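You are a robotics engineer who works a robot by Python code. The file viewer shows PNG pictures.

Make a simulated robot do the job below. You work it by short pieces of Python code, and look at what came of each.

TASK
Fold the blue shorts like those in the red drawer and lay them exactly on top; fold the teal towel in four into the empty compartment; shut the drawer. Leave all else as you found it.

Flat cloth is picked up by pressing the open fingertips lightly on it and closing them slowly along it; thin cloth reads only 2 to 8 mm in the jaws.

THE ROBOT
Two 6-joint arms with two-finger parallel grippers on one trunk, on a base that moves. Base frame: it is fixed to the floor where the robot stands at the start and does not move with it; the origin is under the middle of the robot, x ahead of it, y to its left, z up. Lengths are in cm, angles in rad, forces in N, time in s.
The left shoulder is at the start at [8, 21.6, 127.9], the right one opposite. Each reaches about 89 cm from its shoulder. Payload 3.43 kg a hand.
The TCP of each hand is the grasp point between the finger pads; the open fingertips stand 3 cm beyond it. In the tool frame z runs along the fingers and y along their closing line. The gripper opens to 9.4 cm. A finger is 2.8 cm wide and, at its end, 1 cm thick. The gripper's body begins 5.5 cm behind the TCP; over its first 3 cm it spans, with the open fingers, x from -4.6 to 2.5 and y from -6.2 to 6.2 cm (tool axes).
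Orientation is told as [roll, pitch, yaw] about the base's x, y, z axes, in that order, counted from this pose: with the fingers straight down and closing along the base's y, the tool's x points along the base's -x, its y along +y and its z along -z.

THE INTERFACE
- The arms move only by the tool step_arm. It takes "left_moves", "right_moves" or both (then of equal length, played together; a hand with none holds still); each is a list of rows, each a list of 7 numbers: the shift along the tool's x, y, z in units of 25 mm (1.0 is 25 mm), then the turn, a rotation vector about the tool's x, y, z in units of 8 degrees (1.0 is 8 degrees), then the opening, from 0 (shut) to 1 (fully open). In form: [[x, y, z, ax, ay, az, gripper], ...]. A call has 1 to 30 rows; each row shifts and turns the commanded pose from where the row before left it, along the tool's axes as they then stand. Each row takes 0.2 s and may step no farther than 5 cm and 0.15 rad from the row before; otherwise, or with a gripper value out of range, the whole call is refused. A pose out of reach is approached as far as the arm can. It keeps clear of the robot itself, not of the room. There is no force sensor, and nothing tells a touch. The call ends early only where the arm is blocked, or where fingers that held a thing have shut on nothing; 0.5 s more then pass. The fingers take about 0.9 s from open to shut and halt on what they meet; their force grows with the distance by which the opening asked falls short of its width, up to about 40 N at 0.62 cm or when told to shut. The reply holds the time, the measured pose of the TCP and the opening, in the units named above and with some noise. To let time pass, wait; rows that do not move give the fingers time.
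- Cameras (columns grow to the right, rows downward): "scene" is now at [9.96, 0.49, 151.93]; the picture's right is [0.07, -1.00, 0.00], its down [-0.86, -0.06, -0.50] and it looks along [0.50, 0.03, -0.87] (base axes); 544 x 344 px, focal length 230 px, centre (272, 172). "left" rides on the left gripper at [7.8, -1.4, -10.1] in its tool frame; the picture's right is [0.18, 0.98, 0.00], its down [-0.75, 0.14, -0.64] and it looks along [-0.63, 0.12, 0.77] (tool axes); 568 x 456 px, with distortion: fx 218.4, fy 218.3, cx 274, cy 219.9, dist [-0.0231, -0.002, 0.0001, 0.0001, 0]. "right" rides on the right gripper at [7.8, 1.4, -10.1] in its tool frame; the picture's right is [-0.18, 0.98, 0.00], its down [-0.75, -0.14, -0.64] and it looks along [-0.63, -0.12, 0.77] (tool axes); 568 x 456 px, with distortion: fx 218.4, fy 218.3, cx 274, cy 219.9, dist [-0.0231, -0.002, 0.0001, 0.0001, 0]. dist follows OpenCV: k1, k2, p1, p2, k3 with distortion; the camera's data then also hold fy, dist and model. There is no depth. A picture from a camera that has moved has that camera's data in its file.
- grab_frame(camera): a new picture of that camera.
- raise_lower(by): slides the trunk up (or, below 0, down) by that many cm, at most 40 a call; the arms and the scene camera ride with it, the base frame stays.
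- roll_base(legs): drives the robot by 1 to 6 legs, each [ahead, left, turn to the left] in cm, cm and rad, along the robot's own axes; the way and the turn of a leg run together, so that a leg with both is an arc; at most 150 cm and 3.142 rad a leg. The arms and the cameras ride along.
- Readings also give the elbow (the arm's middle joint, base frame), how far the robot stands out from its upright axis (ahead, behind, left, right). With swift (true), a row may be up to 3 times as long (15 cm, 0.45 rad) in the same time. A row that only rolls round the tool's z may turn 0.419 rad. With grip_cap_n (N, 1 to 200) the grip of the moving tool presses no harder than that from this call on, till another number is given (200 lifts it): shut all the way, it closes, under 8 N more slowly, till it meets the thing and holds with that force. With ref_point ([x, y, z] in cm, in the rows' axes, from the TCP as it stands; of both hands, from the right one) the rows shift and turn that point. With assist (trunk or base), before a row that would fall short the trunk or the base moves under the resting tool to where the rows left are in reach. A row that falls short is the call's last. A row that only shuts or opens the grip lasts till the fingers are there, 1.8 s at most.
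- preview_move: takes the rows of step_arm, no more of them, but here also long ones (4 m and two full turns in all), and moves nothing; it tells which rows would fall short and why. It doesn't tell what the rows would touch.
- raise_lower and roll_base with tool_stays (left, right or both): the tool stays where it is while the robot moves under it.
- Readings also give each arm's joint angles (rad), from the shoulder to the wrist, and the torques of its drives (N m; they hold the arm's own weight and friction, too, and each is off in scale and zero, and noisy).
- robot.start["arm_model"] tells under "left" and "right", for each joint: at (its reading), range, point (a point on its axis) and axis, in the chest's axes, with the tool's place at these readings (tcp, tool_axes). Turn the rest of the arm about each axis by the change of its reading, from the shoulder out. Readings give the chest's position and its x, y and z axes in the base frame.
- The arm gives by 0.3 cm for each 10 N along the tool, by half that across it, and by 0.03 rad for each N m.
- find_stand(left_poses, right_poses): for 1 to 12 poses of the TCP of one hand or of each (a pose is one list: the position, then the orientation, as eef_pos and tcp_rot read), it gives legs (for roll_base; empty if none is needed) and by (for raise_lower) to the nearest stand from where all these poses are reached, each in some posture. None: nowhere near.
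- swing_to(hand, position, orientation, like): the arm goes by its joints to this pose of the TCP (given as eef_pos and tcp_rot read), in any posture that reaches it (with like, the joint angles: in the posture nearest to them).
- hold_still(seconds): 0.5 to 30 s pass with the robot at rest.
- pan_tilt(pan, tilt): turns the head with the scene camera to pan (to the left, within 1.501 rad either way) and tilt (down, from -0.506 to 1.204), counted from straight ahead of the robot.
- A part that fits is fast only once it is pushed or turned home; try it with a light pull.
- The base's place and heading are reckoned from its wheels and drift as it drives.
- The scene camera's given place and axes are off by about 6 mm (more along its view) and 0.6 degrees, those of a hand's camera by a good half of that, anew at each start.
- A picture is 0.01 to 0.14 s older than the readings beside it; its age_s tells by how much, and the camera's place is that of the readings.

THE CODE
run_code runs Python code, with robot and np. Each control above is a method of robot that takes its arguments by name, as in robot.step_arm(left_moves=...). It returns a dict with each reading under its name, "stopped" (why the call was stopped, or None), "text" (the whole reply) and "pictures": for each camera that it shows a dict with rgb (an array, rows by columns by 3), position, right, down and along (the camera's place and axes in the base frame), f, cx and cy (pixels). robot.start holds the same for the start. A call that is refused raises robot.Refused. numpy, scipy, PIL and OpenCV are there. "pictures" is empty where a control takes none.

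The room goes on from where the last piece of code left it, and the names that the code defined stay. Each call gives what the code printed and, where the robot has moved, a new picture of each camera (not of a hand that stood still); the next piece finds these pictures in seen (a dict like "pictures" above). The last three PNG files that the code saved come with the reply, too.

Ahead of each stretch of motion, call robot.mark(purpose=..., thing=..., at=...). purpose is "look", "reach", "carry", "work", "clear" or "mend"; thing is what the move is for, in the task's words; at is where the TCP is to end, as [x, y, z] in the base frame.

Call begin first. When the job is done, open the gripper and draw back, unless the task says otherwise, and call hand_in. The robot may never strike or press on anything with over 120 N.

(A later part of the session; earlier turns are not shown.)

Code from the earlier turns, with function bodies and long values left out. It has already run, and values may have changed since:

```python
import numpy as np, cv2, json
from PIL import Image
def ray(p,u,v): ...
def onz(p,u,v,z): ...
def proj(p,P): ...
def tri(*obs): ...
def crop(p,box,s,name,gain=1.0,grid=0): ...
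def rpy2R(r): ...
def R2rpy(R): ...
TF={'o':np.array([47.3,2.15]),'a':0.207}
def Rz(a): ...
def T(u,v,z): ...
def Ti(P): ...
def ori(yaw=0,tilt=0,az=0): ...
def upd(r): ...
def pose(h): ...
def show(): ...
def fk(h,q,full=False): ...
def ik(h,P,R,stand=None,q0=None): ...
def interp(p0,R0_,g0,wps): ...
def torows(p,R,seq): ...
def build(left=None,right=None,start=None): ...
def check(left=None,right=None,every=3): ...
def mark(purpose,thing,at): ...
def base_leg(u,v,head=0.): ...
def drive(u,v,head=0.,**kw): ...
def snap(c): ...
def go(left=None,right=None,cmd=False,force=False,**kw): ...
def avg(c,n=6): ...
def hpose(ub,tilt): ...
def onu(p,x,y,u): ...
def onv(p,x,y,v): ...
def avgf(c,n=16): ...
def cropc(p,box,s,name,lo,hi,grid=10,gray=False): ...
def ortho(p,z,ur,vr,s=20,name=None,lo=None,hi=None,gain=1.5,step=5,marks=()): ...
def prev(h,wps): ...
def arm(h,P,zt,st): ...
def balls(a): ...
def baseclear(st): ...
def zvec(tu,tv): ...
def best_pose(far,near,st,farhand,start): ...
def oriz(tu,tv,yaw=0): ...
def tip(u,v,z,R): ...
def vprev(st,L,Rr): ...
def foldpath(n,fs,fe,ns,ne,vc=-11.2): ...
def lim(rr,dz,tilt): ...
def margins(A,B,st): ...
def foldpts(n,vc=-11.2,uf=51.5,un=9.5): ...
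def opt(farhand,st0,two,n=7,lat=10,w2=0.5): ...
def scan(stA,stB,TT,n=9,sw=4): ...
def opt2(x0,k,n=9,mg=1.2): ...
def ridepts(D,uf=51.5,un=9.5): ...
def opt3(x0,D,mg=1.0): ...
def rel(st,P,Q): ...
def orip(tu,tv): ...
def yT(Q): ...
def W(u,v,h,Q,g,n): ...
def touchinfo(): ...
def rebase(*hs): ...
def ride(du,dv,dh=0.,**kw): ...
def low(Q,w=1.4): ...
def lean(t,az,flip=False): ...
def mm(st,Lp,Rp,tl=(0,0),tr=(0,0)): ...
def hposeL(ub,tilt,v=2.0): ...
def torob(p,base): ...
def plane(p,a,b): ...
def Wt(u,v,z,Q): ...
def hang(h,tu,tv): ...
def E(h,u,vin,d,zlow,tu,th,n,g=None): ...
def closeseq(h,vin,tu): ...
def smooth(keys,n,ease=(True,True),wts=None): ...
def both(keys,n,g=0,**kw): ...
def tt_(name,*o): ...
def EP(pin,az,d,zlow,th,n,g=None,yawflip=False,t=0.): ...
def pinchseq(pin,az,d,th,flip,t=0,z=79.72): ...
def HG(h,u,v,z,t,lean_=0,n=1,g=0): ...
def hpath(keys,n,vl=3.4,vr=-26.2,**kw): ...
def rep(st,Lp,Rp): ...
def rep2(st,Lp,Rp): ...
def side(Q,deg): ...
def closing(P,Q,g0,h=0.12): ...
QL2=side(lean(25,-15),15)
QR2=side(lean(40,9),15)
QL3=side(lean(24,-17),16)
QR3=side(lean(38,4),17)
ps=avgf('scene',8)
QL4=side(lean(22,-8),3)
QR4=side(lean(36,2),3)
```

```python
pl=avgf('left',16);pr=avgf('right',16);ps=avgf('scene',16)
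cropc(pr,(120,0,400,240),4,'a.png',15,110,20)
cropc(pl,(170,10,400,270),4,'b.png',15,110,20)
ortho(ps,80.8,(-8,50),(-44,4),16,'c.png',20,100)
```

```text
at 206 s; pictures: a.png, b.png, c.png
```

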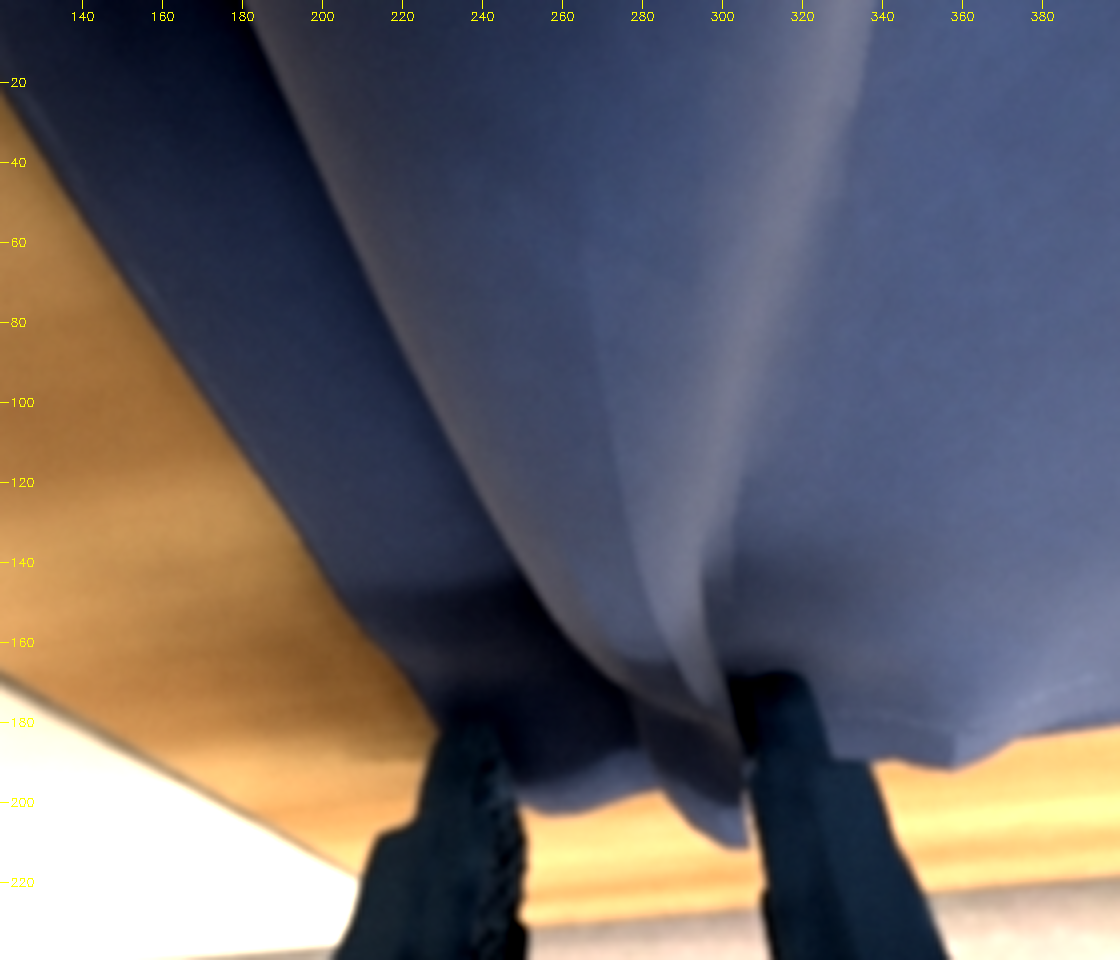

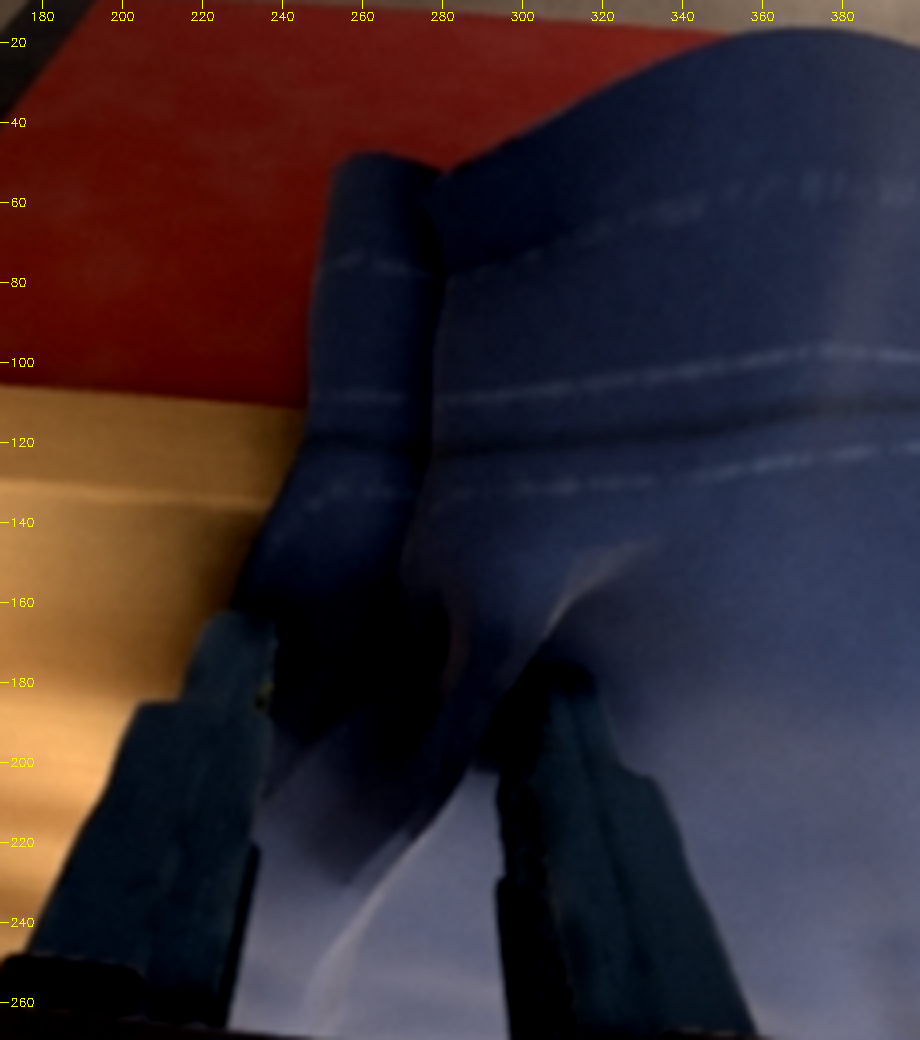

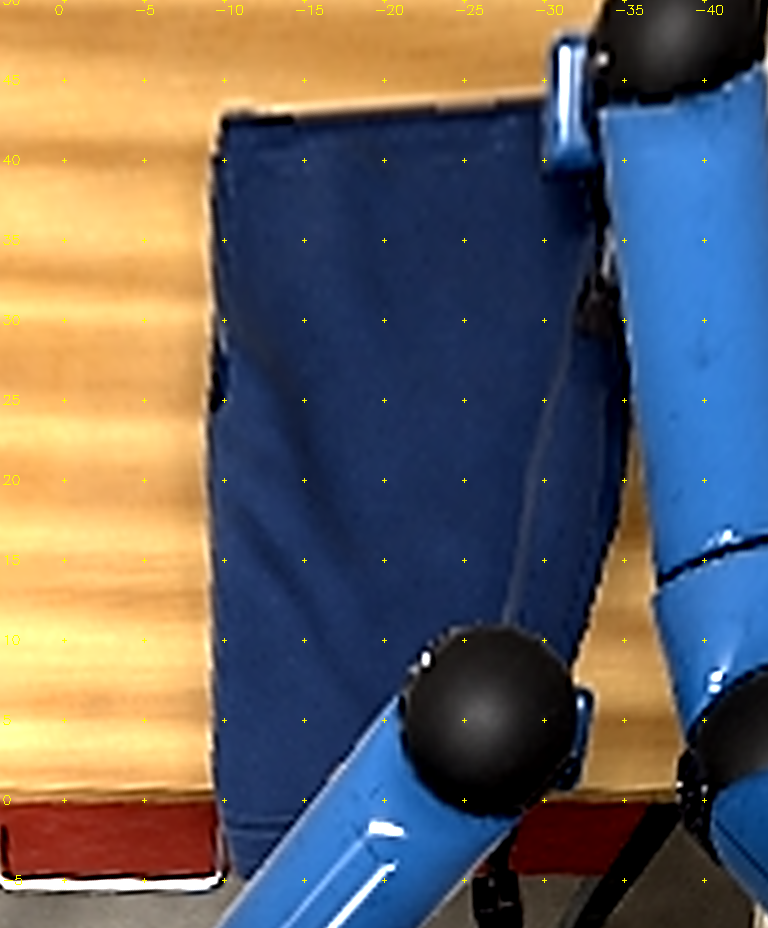

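```python
mark('clear','blue shorts',T(21,-35,87))
go([W(3.6,-26.9,1.15,QL4,0.42,1),W(3.6,-28.6,1.2,QL4,0.42,2),W(3.6,-31.0,1.3,side(QL4,4),0.42,2),W(3.0,-31.5,4.5,side(QL4,8),0.42,2)],
   [W(39.8,-34.0,1.0,QR4,0.44,1),W(39.8,-36.0,1.05,QR4,0.44,2),W(39.8,-39,1.1,lean(35,6),0.44,2),W(39,-40,4.5,lean(35,8),0.44,2)],cmd=True)
pl=avgf('left',12);pr=avgf('right',12);ps=avgf('scene',12)
Image.fromarray(np.hstack([ortho(pl,80.8,(-6,20),(-38,-18),24,None,15,110),ortho(pr,80.8,(24,50),(-42,-22),24,None,15,110)])).save('a.png')
ortho(ps,80.8,(-8,50),(-44,4),16,'c.png',20,100)
```

```text
t 207.6 stopped None base [16.68, -27.08, 0.209] baseT [-35.22 -21.59 126.15] out [76.0, 36.0, 36.0, 37.0]
  left T [  1.93 -30.85  87.88] z [ 0.33 -0.24 -0.91] y [ 0.21  0.96 -0.18] w 3.92 elb [-22.91  -5.    90.4 ] q [-0.86, 0.082, 0.0, 2.136, -0.098, -1.803, 0.635] tq [0.3, 9.21, -0.38, 6.5, -0.19, 0.53, 0.05]
  right T [ 37.21 -40.39  87.86] z [ 0.57  0.08 -0.82] y [-0.14  0.99  0.  ] w 4.12 elb [ -5.58 -42.66  96.9 ] q [-0.019, 0.536, 0.0, 1.396, 0.07, -1.321, -0.113] tq [-0.45, 20.02, 0.17, 7.46, 0.02, 0.64, 0.02]
at 208 s; pictures: scene, right, left, a.png, c.png
```

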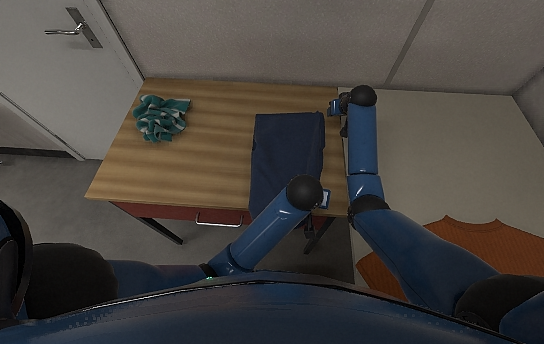

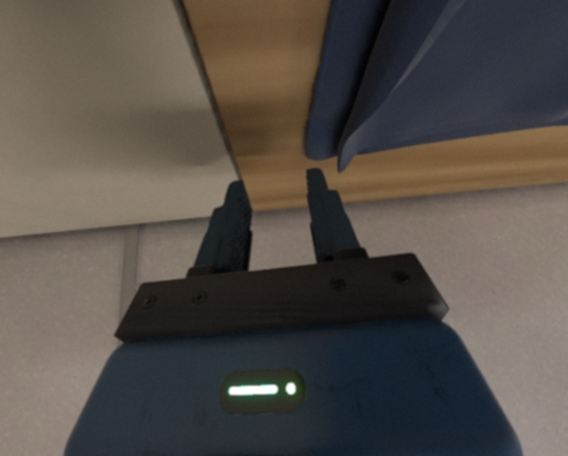

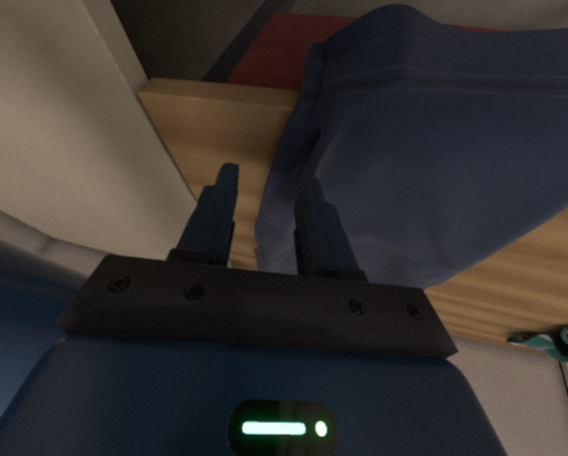

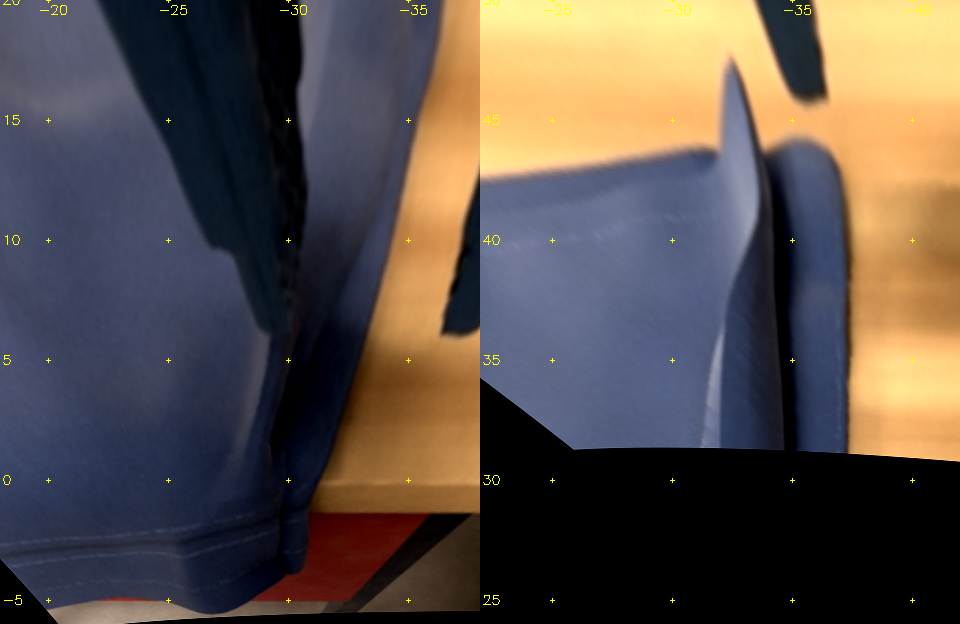

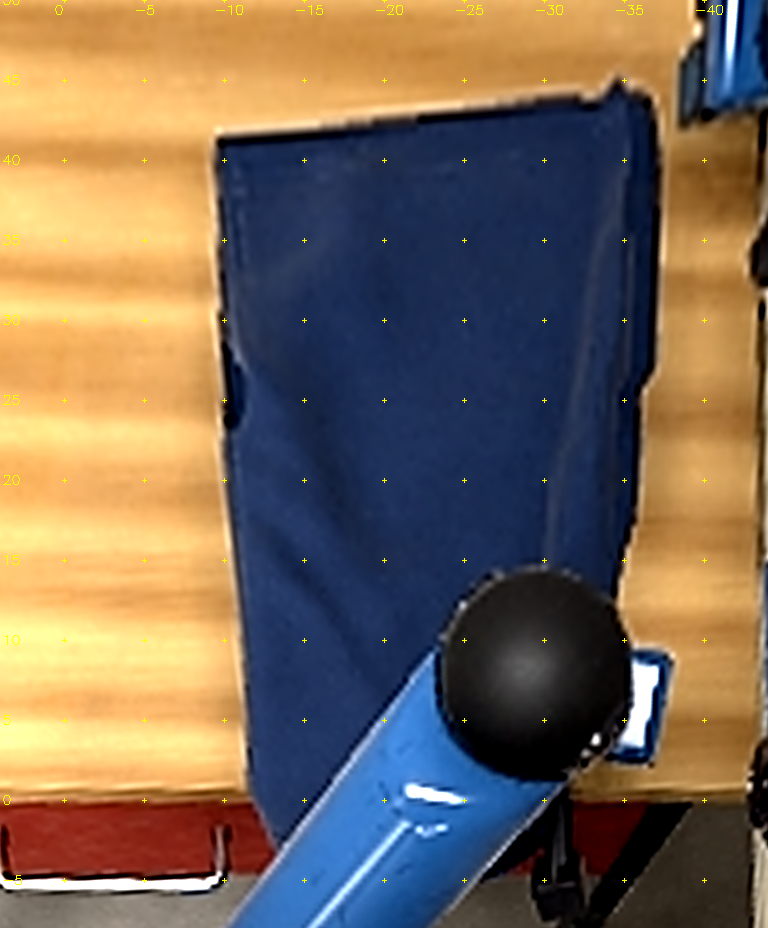

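```python
def HP(h,u,v,z,t,l=0): return HG(h,u,v,z,t,l)[:2]
print((Rz(-TF['a'])@HP('left',0,0,80,70,10)[1])[:,2],(Rz(-TF['a'])@HP('right',0,0,80,70,10)[1])[:,2])
def HY(h,u,v,z,t,yaw=0,n=1,g=0):
    """closing axis in the vertical plane, fingers tilted t toward azimuth yaw (deg)"""
    Q=ori((-90 if h=='left' else 90)+yaw,t,yaw);return (tip(u,v,z,Q),Q,g,n)
for st in [(-64,-14,126.1)]:
    for u,z,t in [(-9,80,80),(0,77,80),(-2,81,80),(-14,87,65),(-19,91,55),(-22,92,45),(-20,96,55),(-17,100,55),(-10,102,55),(-4,103,50)]:
        print((u,z,t),end=' ');rep2(st,HY('left',u,-13.5,z,t,-5)[:2],HY('right',u,-26.3,z,t,3)[:2])
for st in [(-44,-14,126.1),(-47,-14,126.1)]:
    for u,z,t in [(13,97,35),(17,90,15),(19,82,0),(19,82,-10),(23,82,0)]:
        print(st[0],(u,z,t),end=' ');rep2(st,HP('left',u,-13.5,z,t,4),HP('right',u,-26.3,z,t,2))
```

```text
[ 0.94 -0.06 -0.34] [ 0.94  0.06 -0.34]
(-9, 80, 80) {'Ltable': 0.9, 'Rtable': 1.4, 'arms': 1.2} every row is in reach
(0, 77, 80) {'Ltable': 1.7, 'Rtable': 1.0, 'arms': 1.2} every row is in reach
(-2, 81, 80) {'Ltable': 1.2, 'Rtable': 0.9, 'arms': 1.2} every row is in reach
(-14, 87, 65) {'Ltable': 1.0, 'Rtable': 2.0, 'arms': 1.0} every row is in reach
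(-19, 91, 55) {'Ltable': 0.9, 'Rq4': 1.0, 'Rtable': 2.1, 'arms': 0.9} every row is in reach
(-22, 92, 45) {'Lq4': 3.4, 'Ltable': 0.9, 'Rq4': -2.0, 'Rtable': 1.5, 'arms': 0.8} right hand would fall short: row 2 (row 2: joint 3 at its end (1 is at the shoulder); short by 1.4 cm and 0.10
(-20, 96, 55) {'Lq4': 2.4, 'Ltable': 0.9, 'Rq4': -3.0, 'Rtable': 1.5, 'arms': 0.9} right hand would fall short: row 2 (row 2: joint 3 at its end (1 is at the shoulder); short by 3.0 cm and 0.24
(-17, 100, 55) {'Lq4': 2.3, 'Ltable': 1.4, 'Rq4': -3.2, 'Rtable': 0.9, 'arms': 0.9} right hand would fall short: row 2 (row 2: joint 3 at its end (1 is at the shoulder); short by 3.2 cm and 0.24
(-10, 102, 55) {'Ltable': 2.8, 'Rq4': 1.8, 'Rtable': 1.8, 'arms': 0.9} every row is in reach
(-4, 103, 50) {'arms': 0.9} every row is in reach
-44 (13, 97, 35) {'Lq6': 3.3, 'Rq6': 2.2, 'arms': 0.6} every row is in reach
-44 (17, 90, 15) {'Lq6': 2.0, 'Rq6': 0.1, 'arms': 0.8} every row is in reach
-44 (19, 82, 0) {'Rq6': 2.7, 'arms': 0.8} every row is in reach
-44 (19, 82, -10) {'Lreach': 1.9, 'Rq6': 1.3, 'arms': 0.8} every row is in reach
-44 (23, 82, 0) {'Lreach': 2.1, 'arms': 0.8} every row is in reach
-47 (13, 97, 35) {'Rq6': 3.4, 'arms': 0.6} every row is in reach
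-47 (17, 90, 15) {'Lq6': 3.7, 'Rq6': 1.7, 'arms': 0.8} every row is in reach
-47 (19, 82, 0) {'Lreach': 3.0, 'arms': 0.8} every row is in reach
-47 (19, 82, -10) {'Lreach': -0.8, 'Rreach': 1.5, 'arms': 0.8} every row is in reach
-47 (23, 82, 0) {'Lreach': -0.6, 'Rreach': 1.7, 'arms': 0.8} every row is in reach
at 208 s; pictures: scene
```

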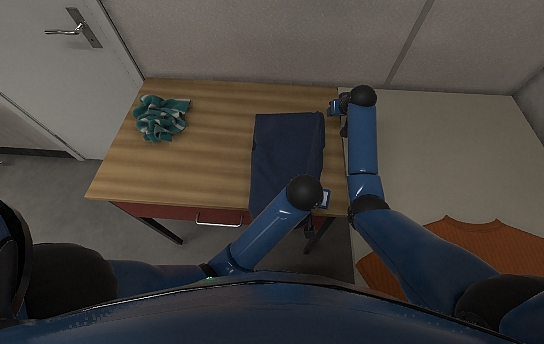

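```python
mark('reach','blue shorts',T(-12,-21,90))
g0=0.72
L=[(tip(9,-26,89,ori(-35,35,-12)),ori(-35,35,-12),0.5,5),HY('left',24.5,-21.8,89.5,72,-6,9,g0)]
R=[(tip(35,-39,89,ori(35,45,6)),ori(35,45,6),0.5,5),HY('right',24.5,-35.2,89.5,72,4,9,g0)]
check(L,R,5)
go(L,R,cmd=True)
drive(-70,-14)
upd(robot.grab_frame(camera='scene'));rebase('left','right')
ps=avgf('scene',12);ortho(ps,80.5,(-12,50),(-48,4),16,'c.png',20,100)
```

```text
left rows 14 max step 1.66 max turn 0.14
   4 [  7.32 -25.64  91.46] err 0.00 q [-0.79  0.07  2.21 -0.32 -1.74  0.03] elb [-22.86  -4.47  90.29] wr [ -4.19 -23.2  108.25]
   9 [ 15.29 -23.34  90.89] err 0.00 q [-0.73  0.04  2.05 -0.58 -1.3  -0.51] elb [-23.55  -3.34  90.09] wr [ -1.54 -22.88 102.59]
   13 [ 21.66 -21.5   90.43] err 0.00 q [-0.58  0.01  1.89 -0.66 -0.8  -0.92] elb [-23.83  -2.29  89.98] wr [  2.27 -19.46  96.77]
right rows 14 max step 1.32 max turn 0.126
   4 [ 32.89 -39.22  91.12] err 0.00 q [-0.05  0.36  1.72  0.04 -1.29 -0.55] elb [-11.08 -42.28  93.5 ] wr [ 18.47 -40.73 105.62]
   9 [ 26.65 -37.1   90.74] err 0.00 q [-0.16  0.08  1.95 -0.16 -0.99 -0.98] elb [-20.84 -42.1   90.3 ] wr [  8.9  -37.28 101.01]
   13 [ 21.65 -35.4   90.43] err 0.00 q [-0.21 -0.13  2.04 -0.22 -0.67 -1.35] elb [-28.29 -43.37  89.75] wr [  2.2  -36.75  96.76]
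every row is in reach
t 211.4 stopped None base [16.68, -27.08, 0.209] baseT [-35.24 -21.56 126.15] out [61.0, 36.0, 36.0, 37.0]
  left T [ 21.55 -21.62  90.54] z [ 0.95 -0.1  -0.31] y [ 0.31 -0.04  0.95] w 6.72 elb [-23.79  -2.36  90.  ] q [-0.592, 0.014, 0.0, 1.89, -0.668, -0.805, -0.913] tq [0.16, 9.04, -0.04, 7.73, -0.54, 0.97, 0.03]
  right T [ 21.6  -35.51  90.53] z [ 0.95  0.06 -0.31] y [-0.31 -0.02 -0.95] w 6.83 elb [-28.3  -43.31  89.8 ] q [-0.209, -0.134, 0.0, 2.046, -0.225, -0.67, -1.351] tq [0.0, 8.64, 0.18, 8.11, -0.12, 1.02, -0.03]
t 214.3 stopped None base [-19.8, -27.66, 0.199] baseT [-70.88 -14.37 126.15] out [61.0, 40.0, 38.0, 38.0]
  left T [-14.09 -14.75  90.52] z [ 0.95 -0.1  -0.31] y [ 0.31 -0.04  0.95] w 6.72 elb [-59.37   4.81  90.  ] q [-0.592, 0.014, 0.0, 1.89, -0.668, -0.805, -0.913] tq [0.13, 8.92, -0.14, 8.05, -0.5, 1.08, -0.01]
  right T [-14.14 -28.66  90.52] z [ 0.95  0.06 -0.31] y [-0.31 -0.02 -0.95] w 6.83 elb [-64.1 -36.2  89.8] q [-0.209, -0.134, 0.0, 2.046, -0.225, -0.67, -1.349] tq [-0.17, 7.88, 0.27, 7.86, -0.18, 1.11, 0.0]
at 214 s; pictures: scene, right, left, c.png
```

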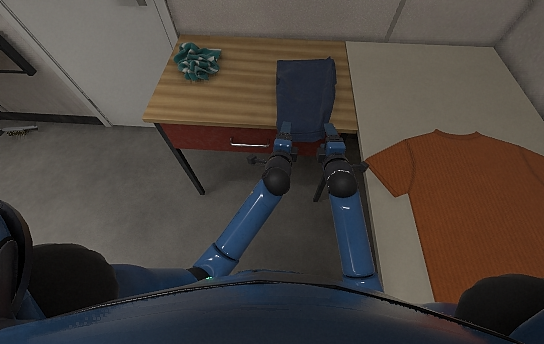

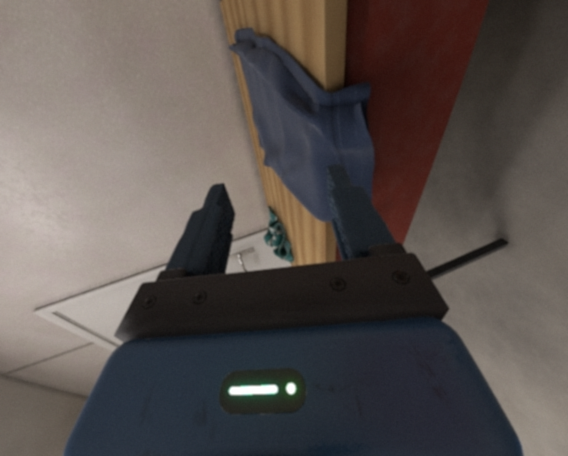

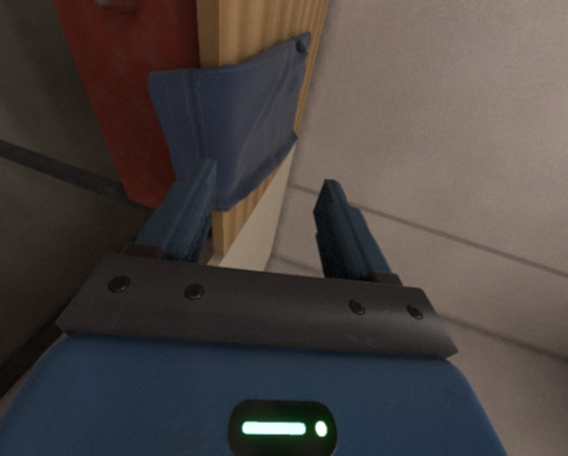

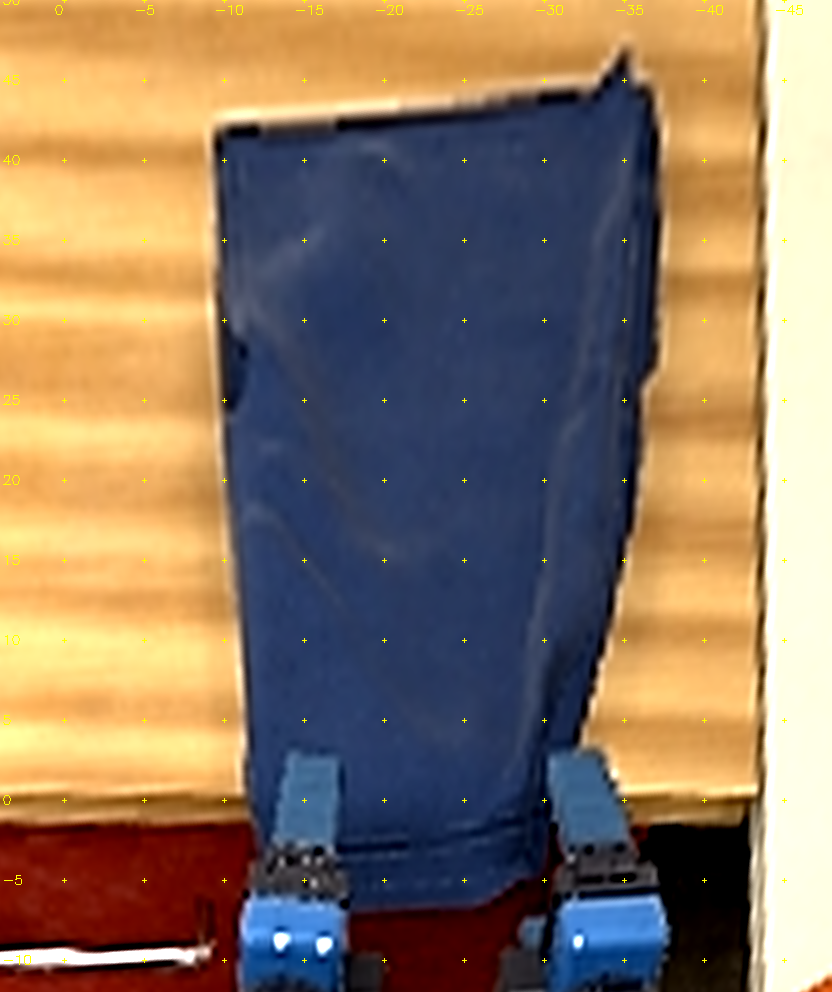

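```python
pl=avgf('left',12);pr=avgf('right',12)
cropc(pr,(280,50,400,240),5,'a.png',15,120,10)
cropc(pl,(130,40,260,230),5,'b.png',15,120,10)
cropc(ps,(265,115,345,150),12,'c.png',15,100,10)
print('edge',Ti(onz(pr,326,40,80)),Ti(onz(pl,218,30,80)),Ti(onz(pl,224,240,80)),Ti(onz(pr,329,250,80)))
```

```text
edge [ -0.97 -34.95  80.  ] [-1.38 -8.51 80.  ] [ -1.02 -37.99  80.  ] [-1.88 -5.47 80.  ]
at 214 s; pictures: a.png, b.png, c.png
```

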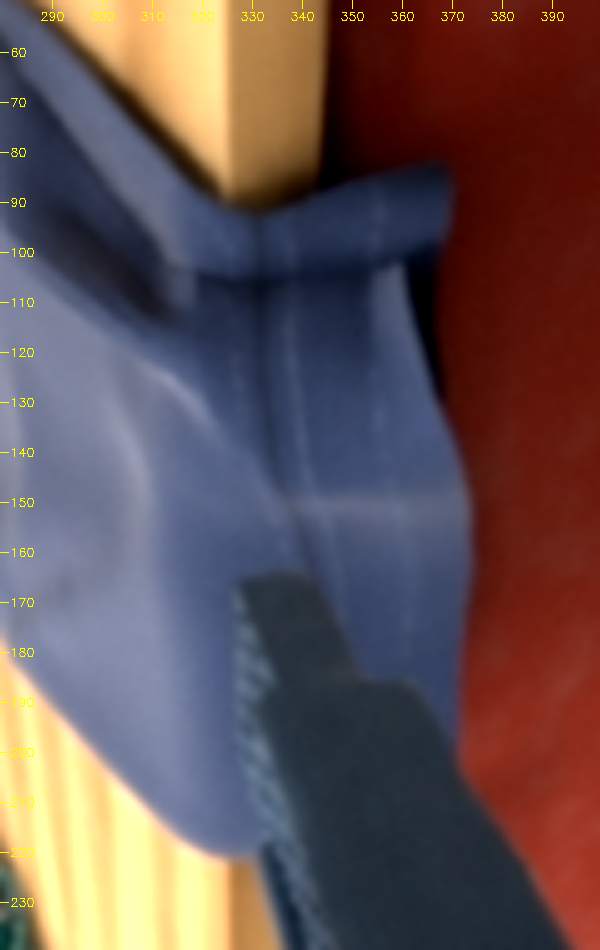

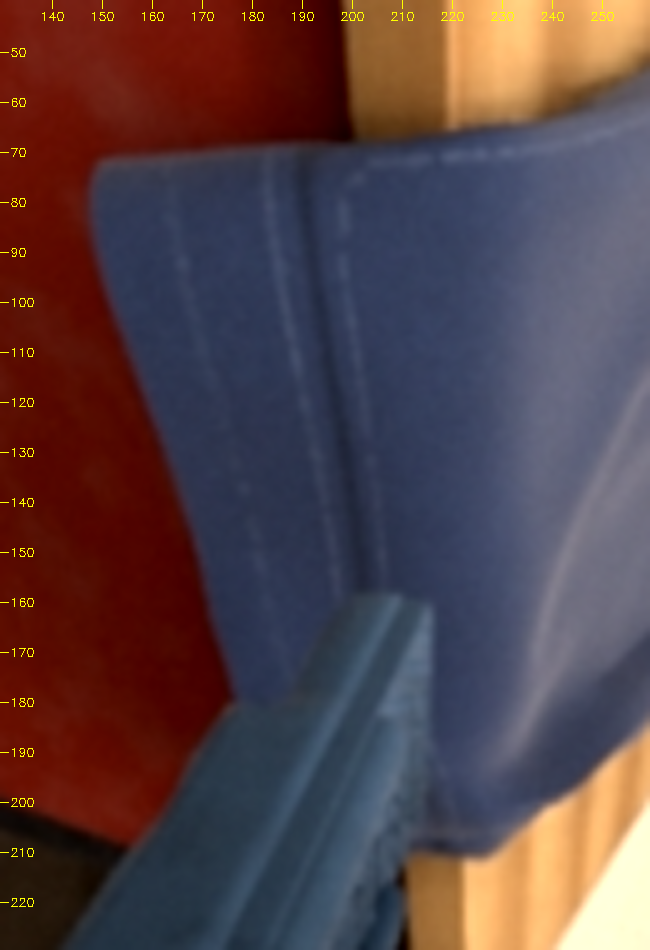

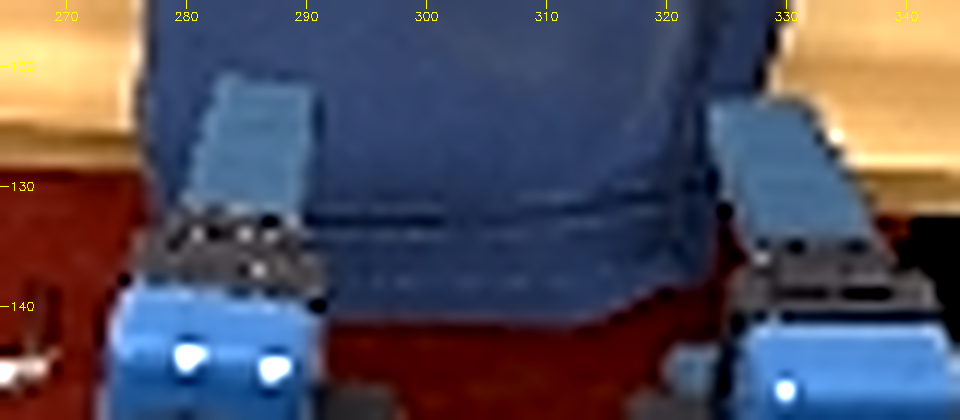

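```python
pl0,pr0=pl,pr
mark('reach','blue shorts',T(-10,-21,79.5))
g0=0.85
go([HY('left',-7.5,-14.6,78.8,82,-6,6,g0)],[HY('right',-7.5,-27.6,78.8,82,4,6,g0)],cmd=True)
pl=avgf('left',12);pr=avgf('right',12)
cropc(pr,(190,30,390,270),4,'a.png',15,120,10)
cropc(pl,(160,20,360,270),4,'b.png',15,120,10)
```

```text
t 216.7 stopped None base [-19.79, -27.66, 0.199] baseT [-70.86 -14.38 126.15] out [64.0, 40.0, 38.0, 38.0]
  left T [-10.45 -14.32  79.24] z [ 0.98 -0.11 -0.14] y [ 0.14 -0.02  0.99] w 7.81 elb [-57.15   3.73  90.3 ] q [-0.538, 0.08, 0.0, 1.347, -1.543, -0.429, 0.035] tq [0.67, 10.06, -0.17, 7.88, -0.44, 0.1, -0.04]
  right T [-10.51 -27.77  79.19] z [ 0.99  0.07 -0.14] y [-0.14 -0.01 -0.99] w 7.81 elb [-61.12 -35.6   89.8 ] q [-0.211, -0.051, 0.0, 1.496, -1.438, -0.14, -0.113] tq [-0.2, 10.14, 0.17, 7.71, -0.25, 0.14, 0.04]
at 217 s; pictures: scene, right, left, a.png, b.png
```

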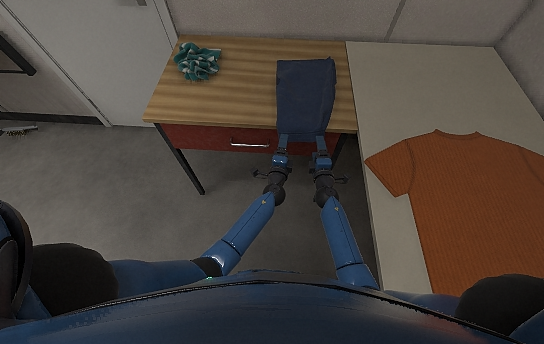

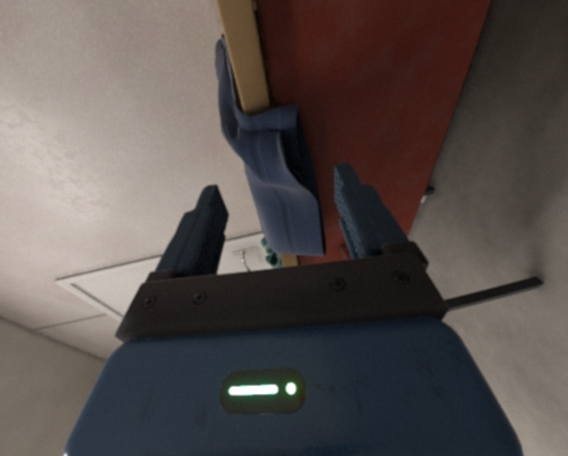

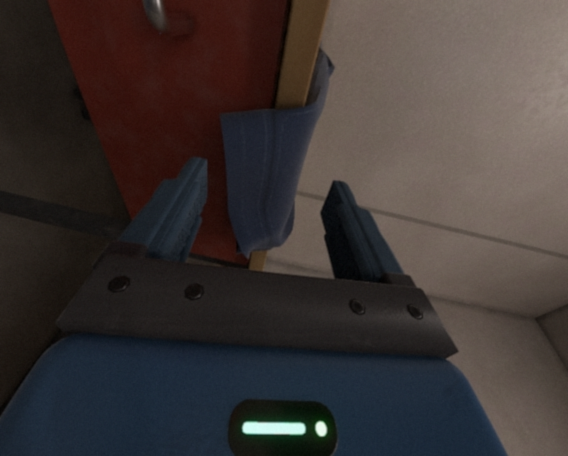

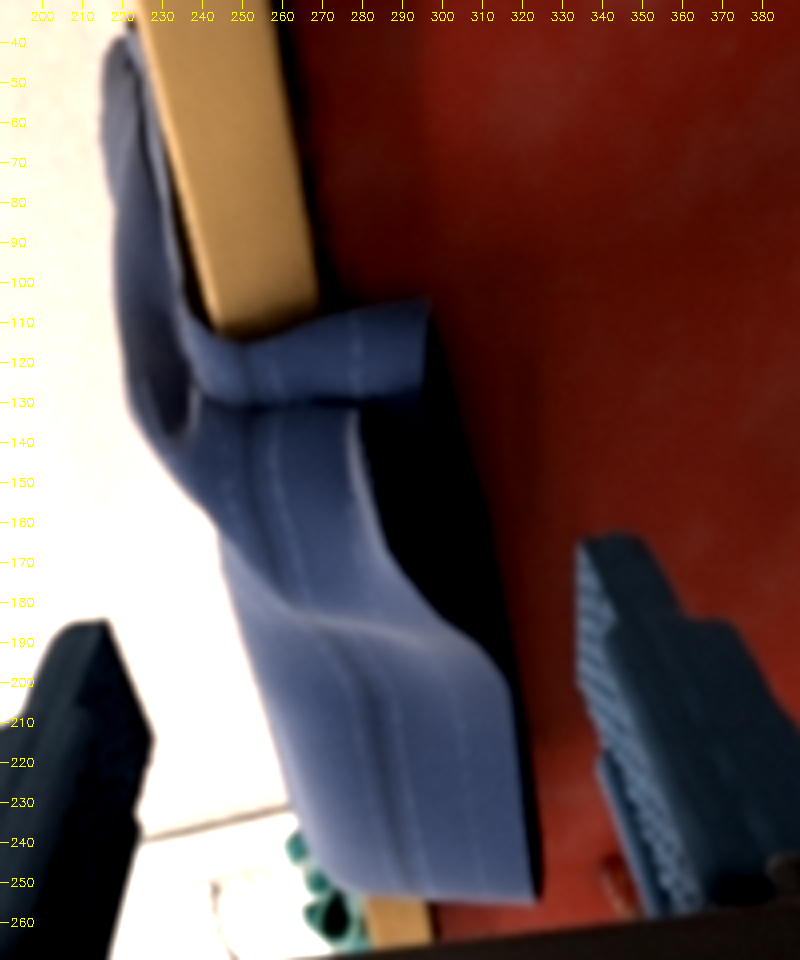

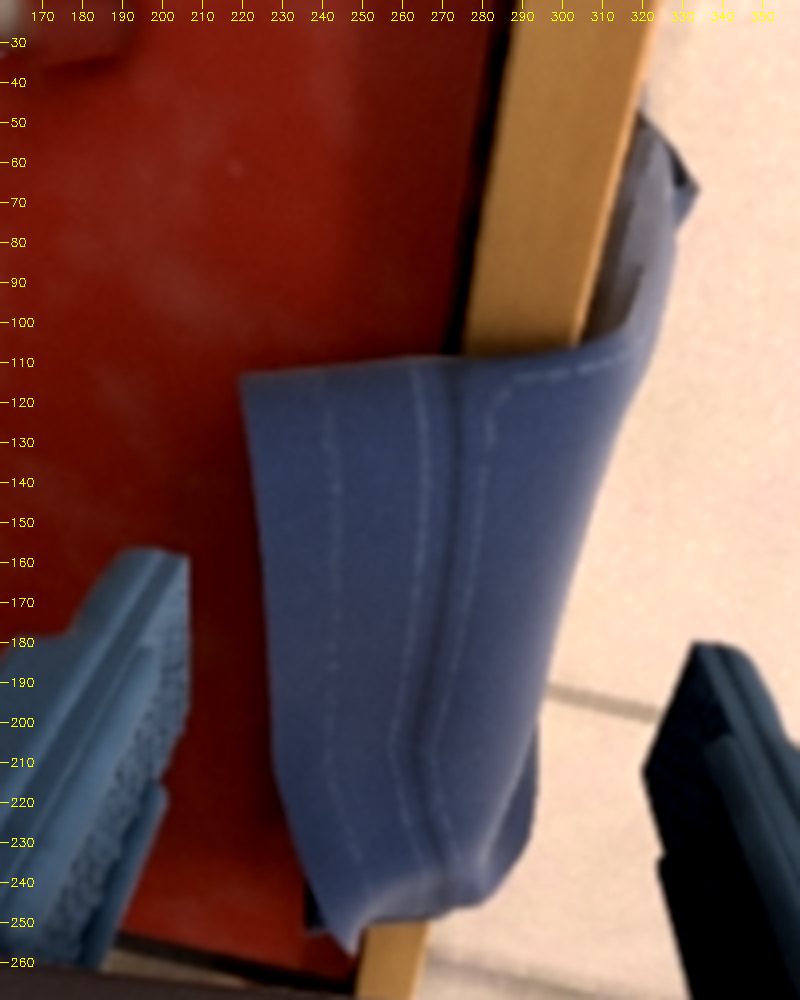

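```python
tt_('L fold corner',(pl,220,113.5),(pl0,148.5,73),(pr,322.5,255))
tt_('L seam',(pl,273,109),(pl0,190,69),(pr,293,253))
tt_('R lower corner',(pr,297,104),(pr0,369,82),(pl,236,251.5))
tt_('R top corner',(pr,279,132),(pr0,360,102.5),(pl,248,258))
tt_('R lower seam',(pr,251,115),(pr0,331,91.5))
def edge_uz(obs):
    A=[];b=[]
    for p,x,y in obs:
        o,d=ray(p,x,y);o=Ti(o);d=d@Rz(TF['a']);n=np.array([d[2],-d[0]]);n/=np.linalg.norm(n);A.append(n);b.append(n@o[[0,2]])
    return np.linalg.lstsq(np.array(A),np.array(b),rcond=None)[0].round(2)
print('top edge R',edge_uz([(pr,236,80),(pr0,325,70)]),'low',edge_uz([(pr,265,80),(pr0,344,70)]))
print('top edge L',edge_uz([(pl,310.5,80),(pl0,219.5,50)]),'low',edge_uz([(pl,279.5,80),(pl0,199.5,50)]))
```

```text
L fold corner [ -3.57 -12.48  73.91] [0.35, 0.29, 0.48]
L seam [ -1.71 -11.88  77.48] [0.25, 0.36, 0.53]
R lower corner [ -2.18 -30.9   75.55] [0.04, 0.23, 0.22]
R top corner [ -3.61 -29.66  77.47] [0.06, 0.22, 0.18]
R lower seam [ -0.52 -30.42  79.21] [0.01, 0.01]
top edge R [-0.19 79.72] low [-0.13 77.49]
top edge L [-0.47 79.61] low [-0.2  77.26]
at 217 s; pictures: none, as the robot has not moved
```

```python
def UG(h,u,v,z,d,t,yaw,n):
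    """lower pad's tip at (u,z), opening d"""
    tr=np.radians(t)
    return HY(h,u+d/2*np.cos(tr),v,z+d/2*np.sin(tr),t,yaw,n,min(1,max(0,d/9.4)))
mark('reach','blue shorts',T(-5,-21,80.5))
L=[UG('left',-5.5,-14.6,73.0,9.4,83,-7,3),UG('left',-0.9,-14.6,72.9,9.4,83,-7,3)]
R=[UG('right',-5.5,-27.7,74.5,9.2,83,-1,3),UG('right',-0.2,-27.7,74.5,9.2,83,-1,3)]
L2=[UG('left',-2.2,-14.6,74.9,8,82,-7,2),UG('left',-3.4,-14.6,77,5.8,81,-7,2),UG('left',-3.9,-14.6,79.3,3,80,-7,3),UG('left',-4.0,-14.6,80.5,0,79,-7,4)]
R2=[UG('right',-1.2,-27.7,76.2,7.2,82,-1,2),UG('right',-2.1,-27.7,77.8,5.4,81,-1,2),UG('right',-2.4,-27.7,79.5,3,80,-1,3),UG('right',-2.5,-27.7,80.5,0,79,-1,4)]
check(L+L2,R+R2,3)
go(L,R,cmd=True)
```

```text
left rows 17 max step 1.53 max turn 0.009
   2 [ -7.88 -14.24  78.03] err 0.00 q [-0.49  0.16  1.2  -1.78 -0.38  0.28] elb [-54.62   2.69  90.96] wr [-28.07 -11.76  80.53]
   5 [ -3.28 -14.24  77.93] err 0.00 q [-0.44  0.29  1.   -1.98 -0.35  0.47] elb [-50.13   1.06  92.57] wr [-23.47 -11.76  80.43]
   8 [ -5.24 -14.24  79.81] err 0.00 q [-0.46  0.21  1.2  -1.57 -0.34  0.06] elb [-52.83   2.11  91.5 ] wr [-25.36 -11.77  82.84]
   11 [ -6.34 -14.24  80.98] err 0.00 q [-0.48  0.17  1.31 -1.34 -0.36 -0.18] elb [-54.14   2.65  91.08] wr [-26.4  -11.78  84.42]
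   14 [ -6.75 -14.24  81.19] err 0.00 q [-0.48  0.16  1.34 -1.25 -0.37 -0.27] elb [-54.55   2.81  90.96] wr [-26.75 -11.78  84.92]
   16 [ -6.92 -14.24  81.07] err 0.00 q [-0.48  0.15  1.35 -1.23 -0.38 -0.3 ] elb [-54.68   2.86  90.92] wr [-26.89 -11.79  84.98]
right rows 17 max step 1.77 max turn 0.03
   2 [ -7.92 -27.65  79.43] err 0.00 q [-0.25  0.03  1.4  -1.63 -0.26  0.09] elb [-58.26 -34.8   90.06] wr [-28.26 -27.29  81.93]
   5 [ -2.62 -27.65  79.43] err 0.00 q [-0.22  0.19  1.21 -1.8  -0.24  0.26] elb [-52.85 -33.78  91.23] wr [-22.96 -27.29  81.93]
   8 [ -4.15 -27.65  80.56] err 0.00 q [-0.22  0.13  1.33 -1.39 -0.24 -0.15] elb [-54.83 -34.14  90.7 ] wr [-24.42 -27.29  83.58]
   11 [ -4.94 -27.65  81.31] err 0.00 q [-0.23  0.1   1.41 -1.15 -0.26 -0.39] elb [-55.8  -34.33  90.48] wr [-25.15 -27.29  84.75]
   14 [ -5.27 -27.65  81.29] err 0.00 q [-0.23  0.09  1.43 -1.07 -0.28 -0.47] elb [-56.13 -34.39  90.42] wr [-25.42 -27.3   85.02]
   16 [ -5.44 -27.65  81.07] err 0.00 q [-0.23  0.09  1.43 -1.04 -0.28 -0.5 ] elb [-56.26 -34.42  90.39] wr [-25.56 -27.3   84.98]
every row is in reach
t 219.0 stopped None base [-19.79, -27.66, 0.199] baseT [-70.88 -14.38 126.15] out [72.0, 40.0, 38.0, 38.0]
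  left T [ -3.34 -14.18  77.92] z [ 0.99 -0.12 -0.12] y [ 0.12 -0.02  0.99] w 9.38 elb [-50.25   1.05  92.5 ] q [-0.445, 0.291, 0.0, 1.009, -1.958, -0.354, 0.45] tq [-0.17, 13.21, -0.15, 7.37, -0.33, -0.45, -0.03]
  right T [ -2.71 -27.61  79.43] z [ 0.99 -0.02 -0.13] y [-0.13  0.   -0.99] w 9.21 elb [-52.99 -33.83  91.2 ] q [-0.218, 0.183, 0.0, 1.211, -1.77, -0.236, 0.237] tq [0.1, 14.32, -0.12, 7.98, -0.2, -0.22, -0.03]
at 219 s; pictures: scene, right, left
```

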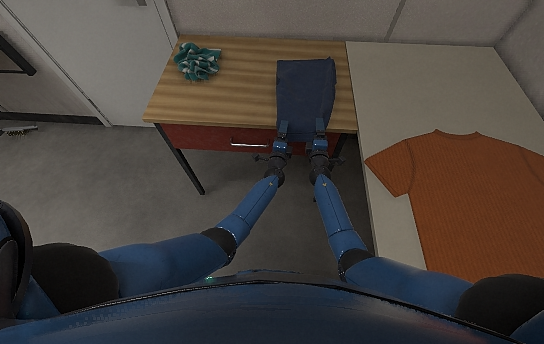

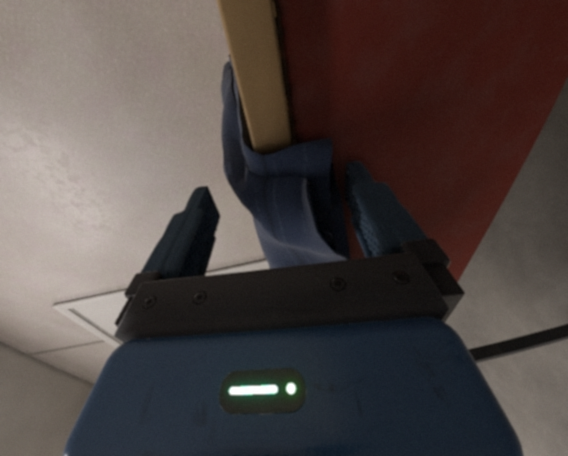

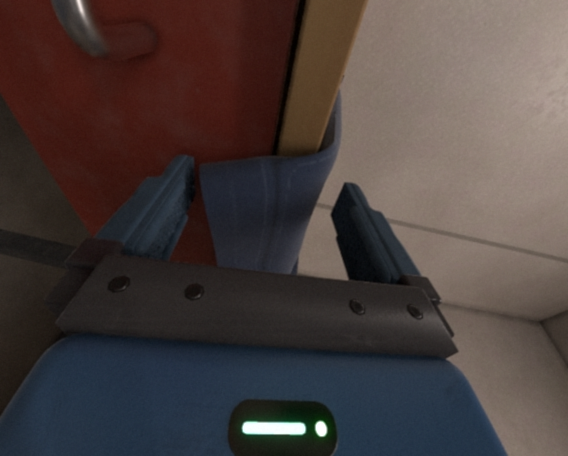

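```python
go(L2,R2,cmd=True)
```

```text
t 221.5 stopped None base [-19.79, -27.66, 0.199] baseT [-70.87 -14.38 126.15] out [69.0, 40.0, 38.0, 38.0]
  left T [ -6.95 -14.17  80.99] z [ 0.97 -0.13 -0.19] y [ 0.19 -0.02  0.98] w 0.31 elb [-54.76   2.92  90.9 ] q [-0.478, 0.15, 0.0, 1.347, -1.229, -0.37, -0.295] tq [0.25, 11.82, -0.22, 8.22, -0.51, 0.48, 0.05]
  right T [ -5.53 -27.57  81.03] z [ 0.98 -0.02 -0.19] y [-0.19  0.   -0.98] w 0.64 elb [-56.38 -34.45  90.4 ] q [-0.234, 0.086, 0.0, 1.429, -1.058, -0.279, -0.482] tq [-0.2, 12.12, 0.14, 8.21, -0.42, 0.5, 0.01]
at 222 s; pictures: scene, right, left
```

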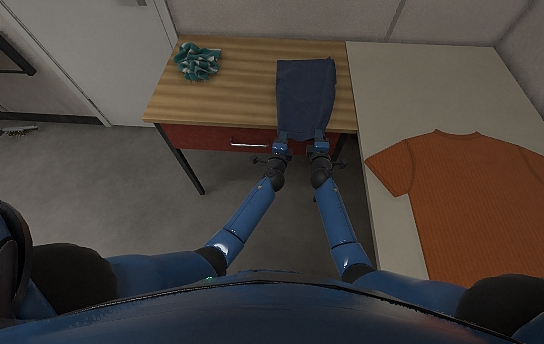

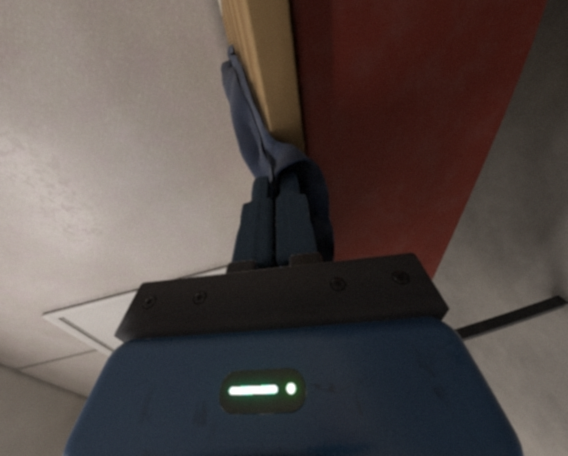

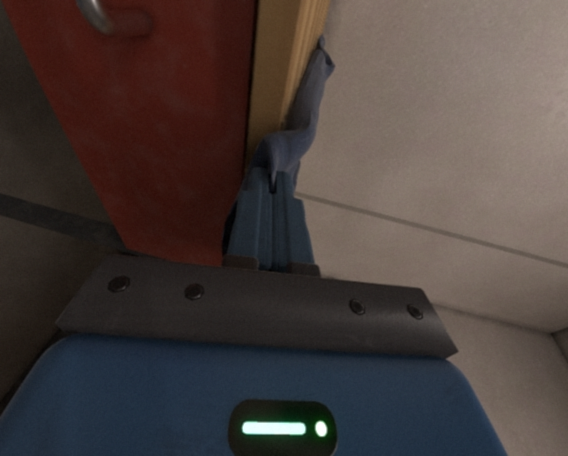

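```python
def pair(keys,n,**kw):
    """keys: (u, z, tilt, vl, vr, du_right, yawl, yawr)"""
    L=[];R=[]
    K=np.array(keys,float);w=np.linalg.norm(np.diff(K[:,:2],axis=0),axis=1)+0.15*abs(np.diff(K[:,2]))
    for u,z,t,vl,vr,du,yl,yr in smooth(keys,n,wts=w,**kw):
        L.append(HY('left',u,vl,z,t,yl));R.append(HY('right',u+du,vr,z,t,yr))
    return L,R
mark('work','blue shorts',T(-25,-21,92))
L,R=pair([(-4,80.5,79,-14.6,-27.7,1.5,-7,-1),(-12,83.5,72,-14.1,-27.5,0.4,-7,0),(-19,87.5,62,-13.8,-27.3,0,-7,1),(-23.5,90.5,56,-13.7,-27.2,0,-7,2)],12)
go(L,R,cmd=True)
ps=avgf('scene',8);ortho(ps,80.8,(-12,40),(-48,4),16,'c.png',20,100)
```

```text
t 224.3 stopped None base [-19.79, -27.66, 0.199] baseT [-70.87 -14.38 126.15] out [48.0, 40.0, 38.0, 38.0]
  left T [-26.02 -13.25  92.19] z [ 0.82 -0.1  -0.56] y [ 0.55 -0.07  0.83] w 0.31 elb [-64.14   8.36  89.8 ] q [-0.74, -0.15, 0.0, 2.286, -0.525, -1.295, -1.037] tq [1.22, 5.69, -0.42, 7.15, -0.68, 1.07, 0.07]
  right T [-26.01 -27.24  92.13] z [ 0.83  0.03 -0.56] y [-0.56 -0.02 -0.83] w 0.64 elb [-69.97 -38.85  90.5 ] q [-0.391, -0.311, 0.0, 2.421, -0.314, -1.182, -1.243] tq [0.5, 4.57, 0.06, 7.28, -0.36, 0.97, -0.07]
at 225 s; pictures: scene, right, left, c.png
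```

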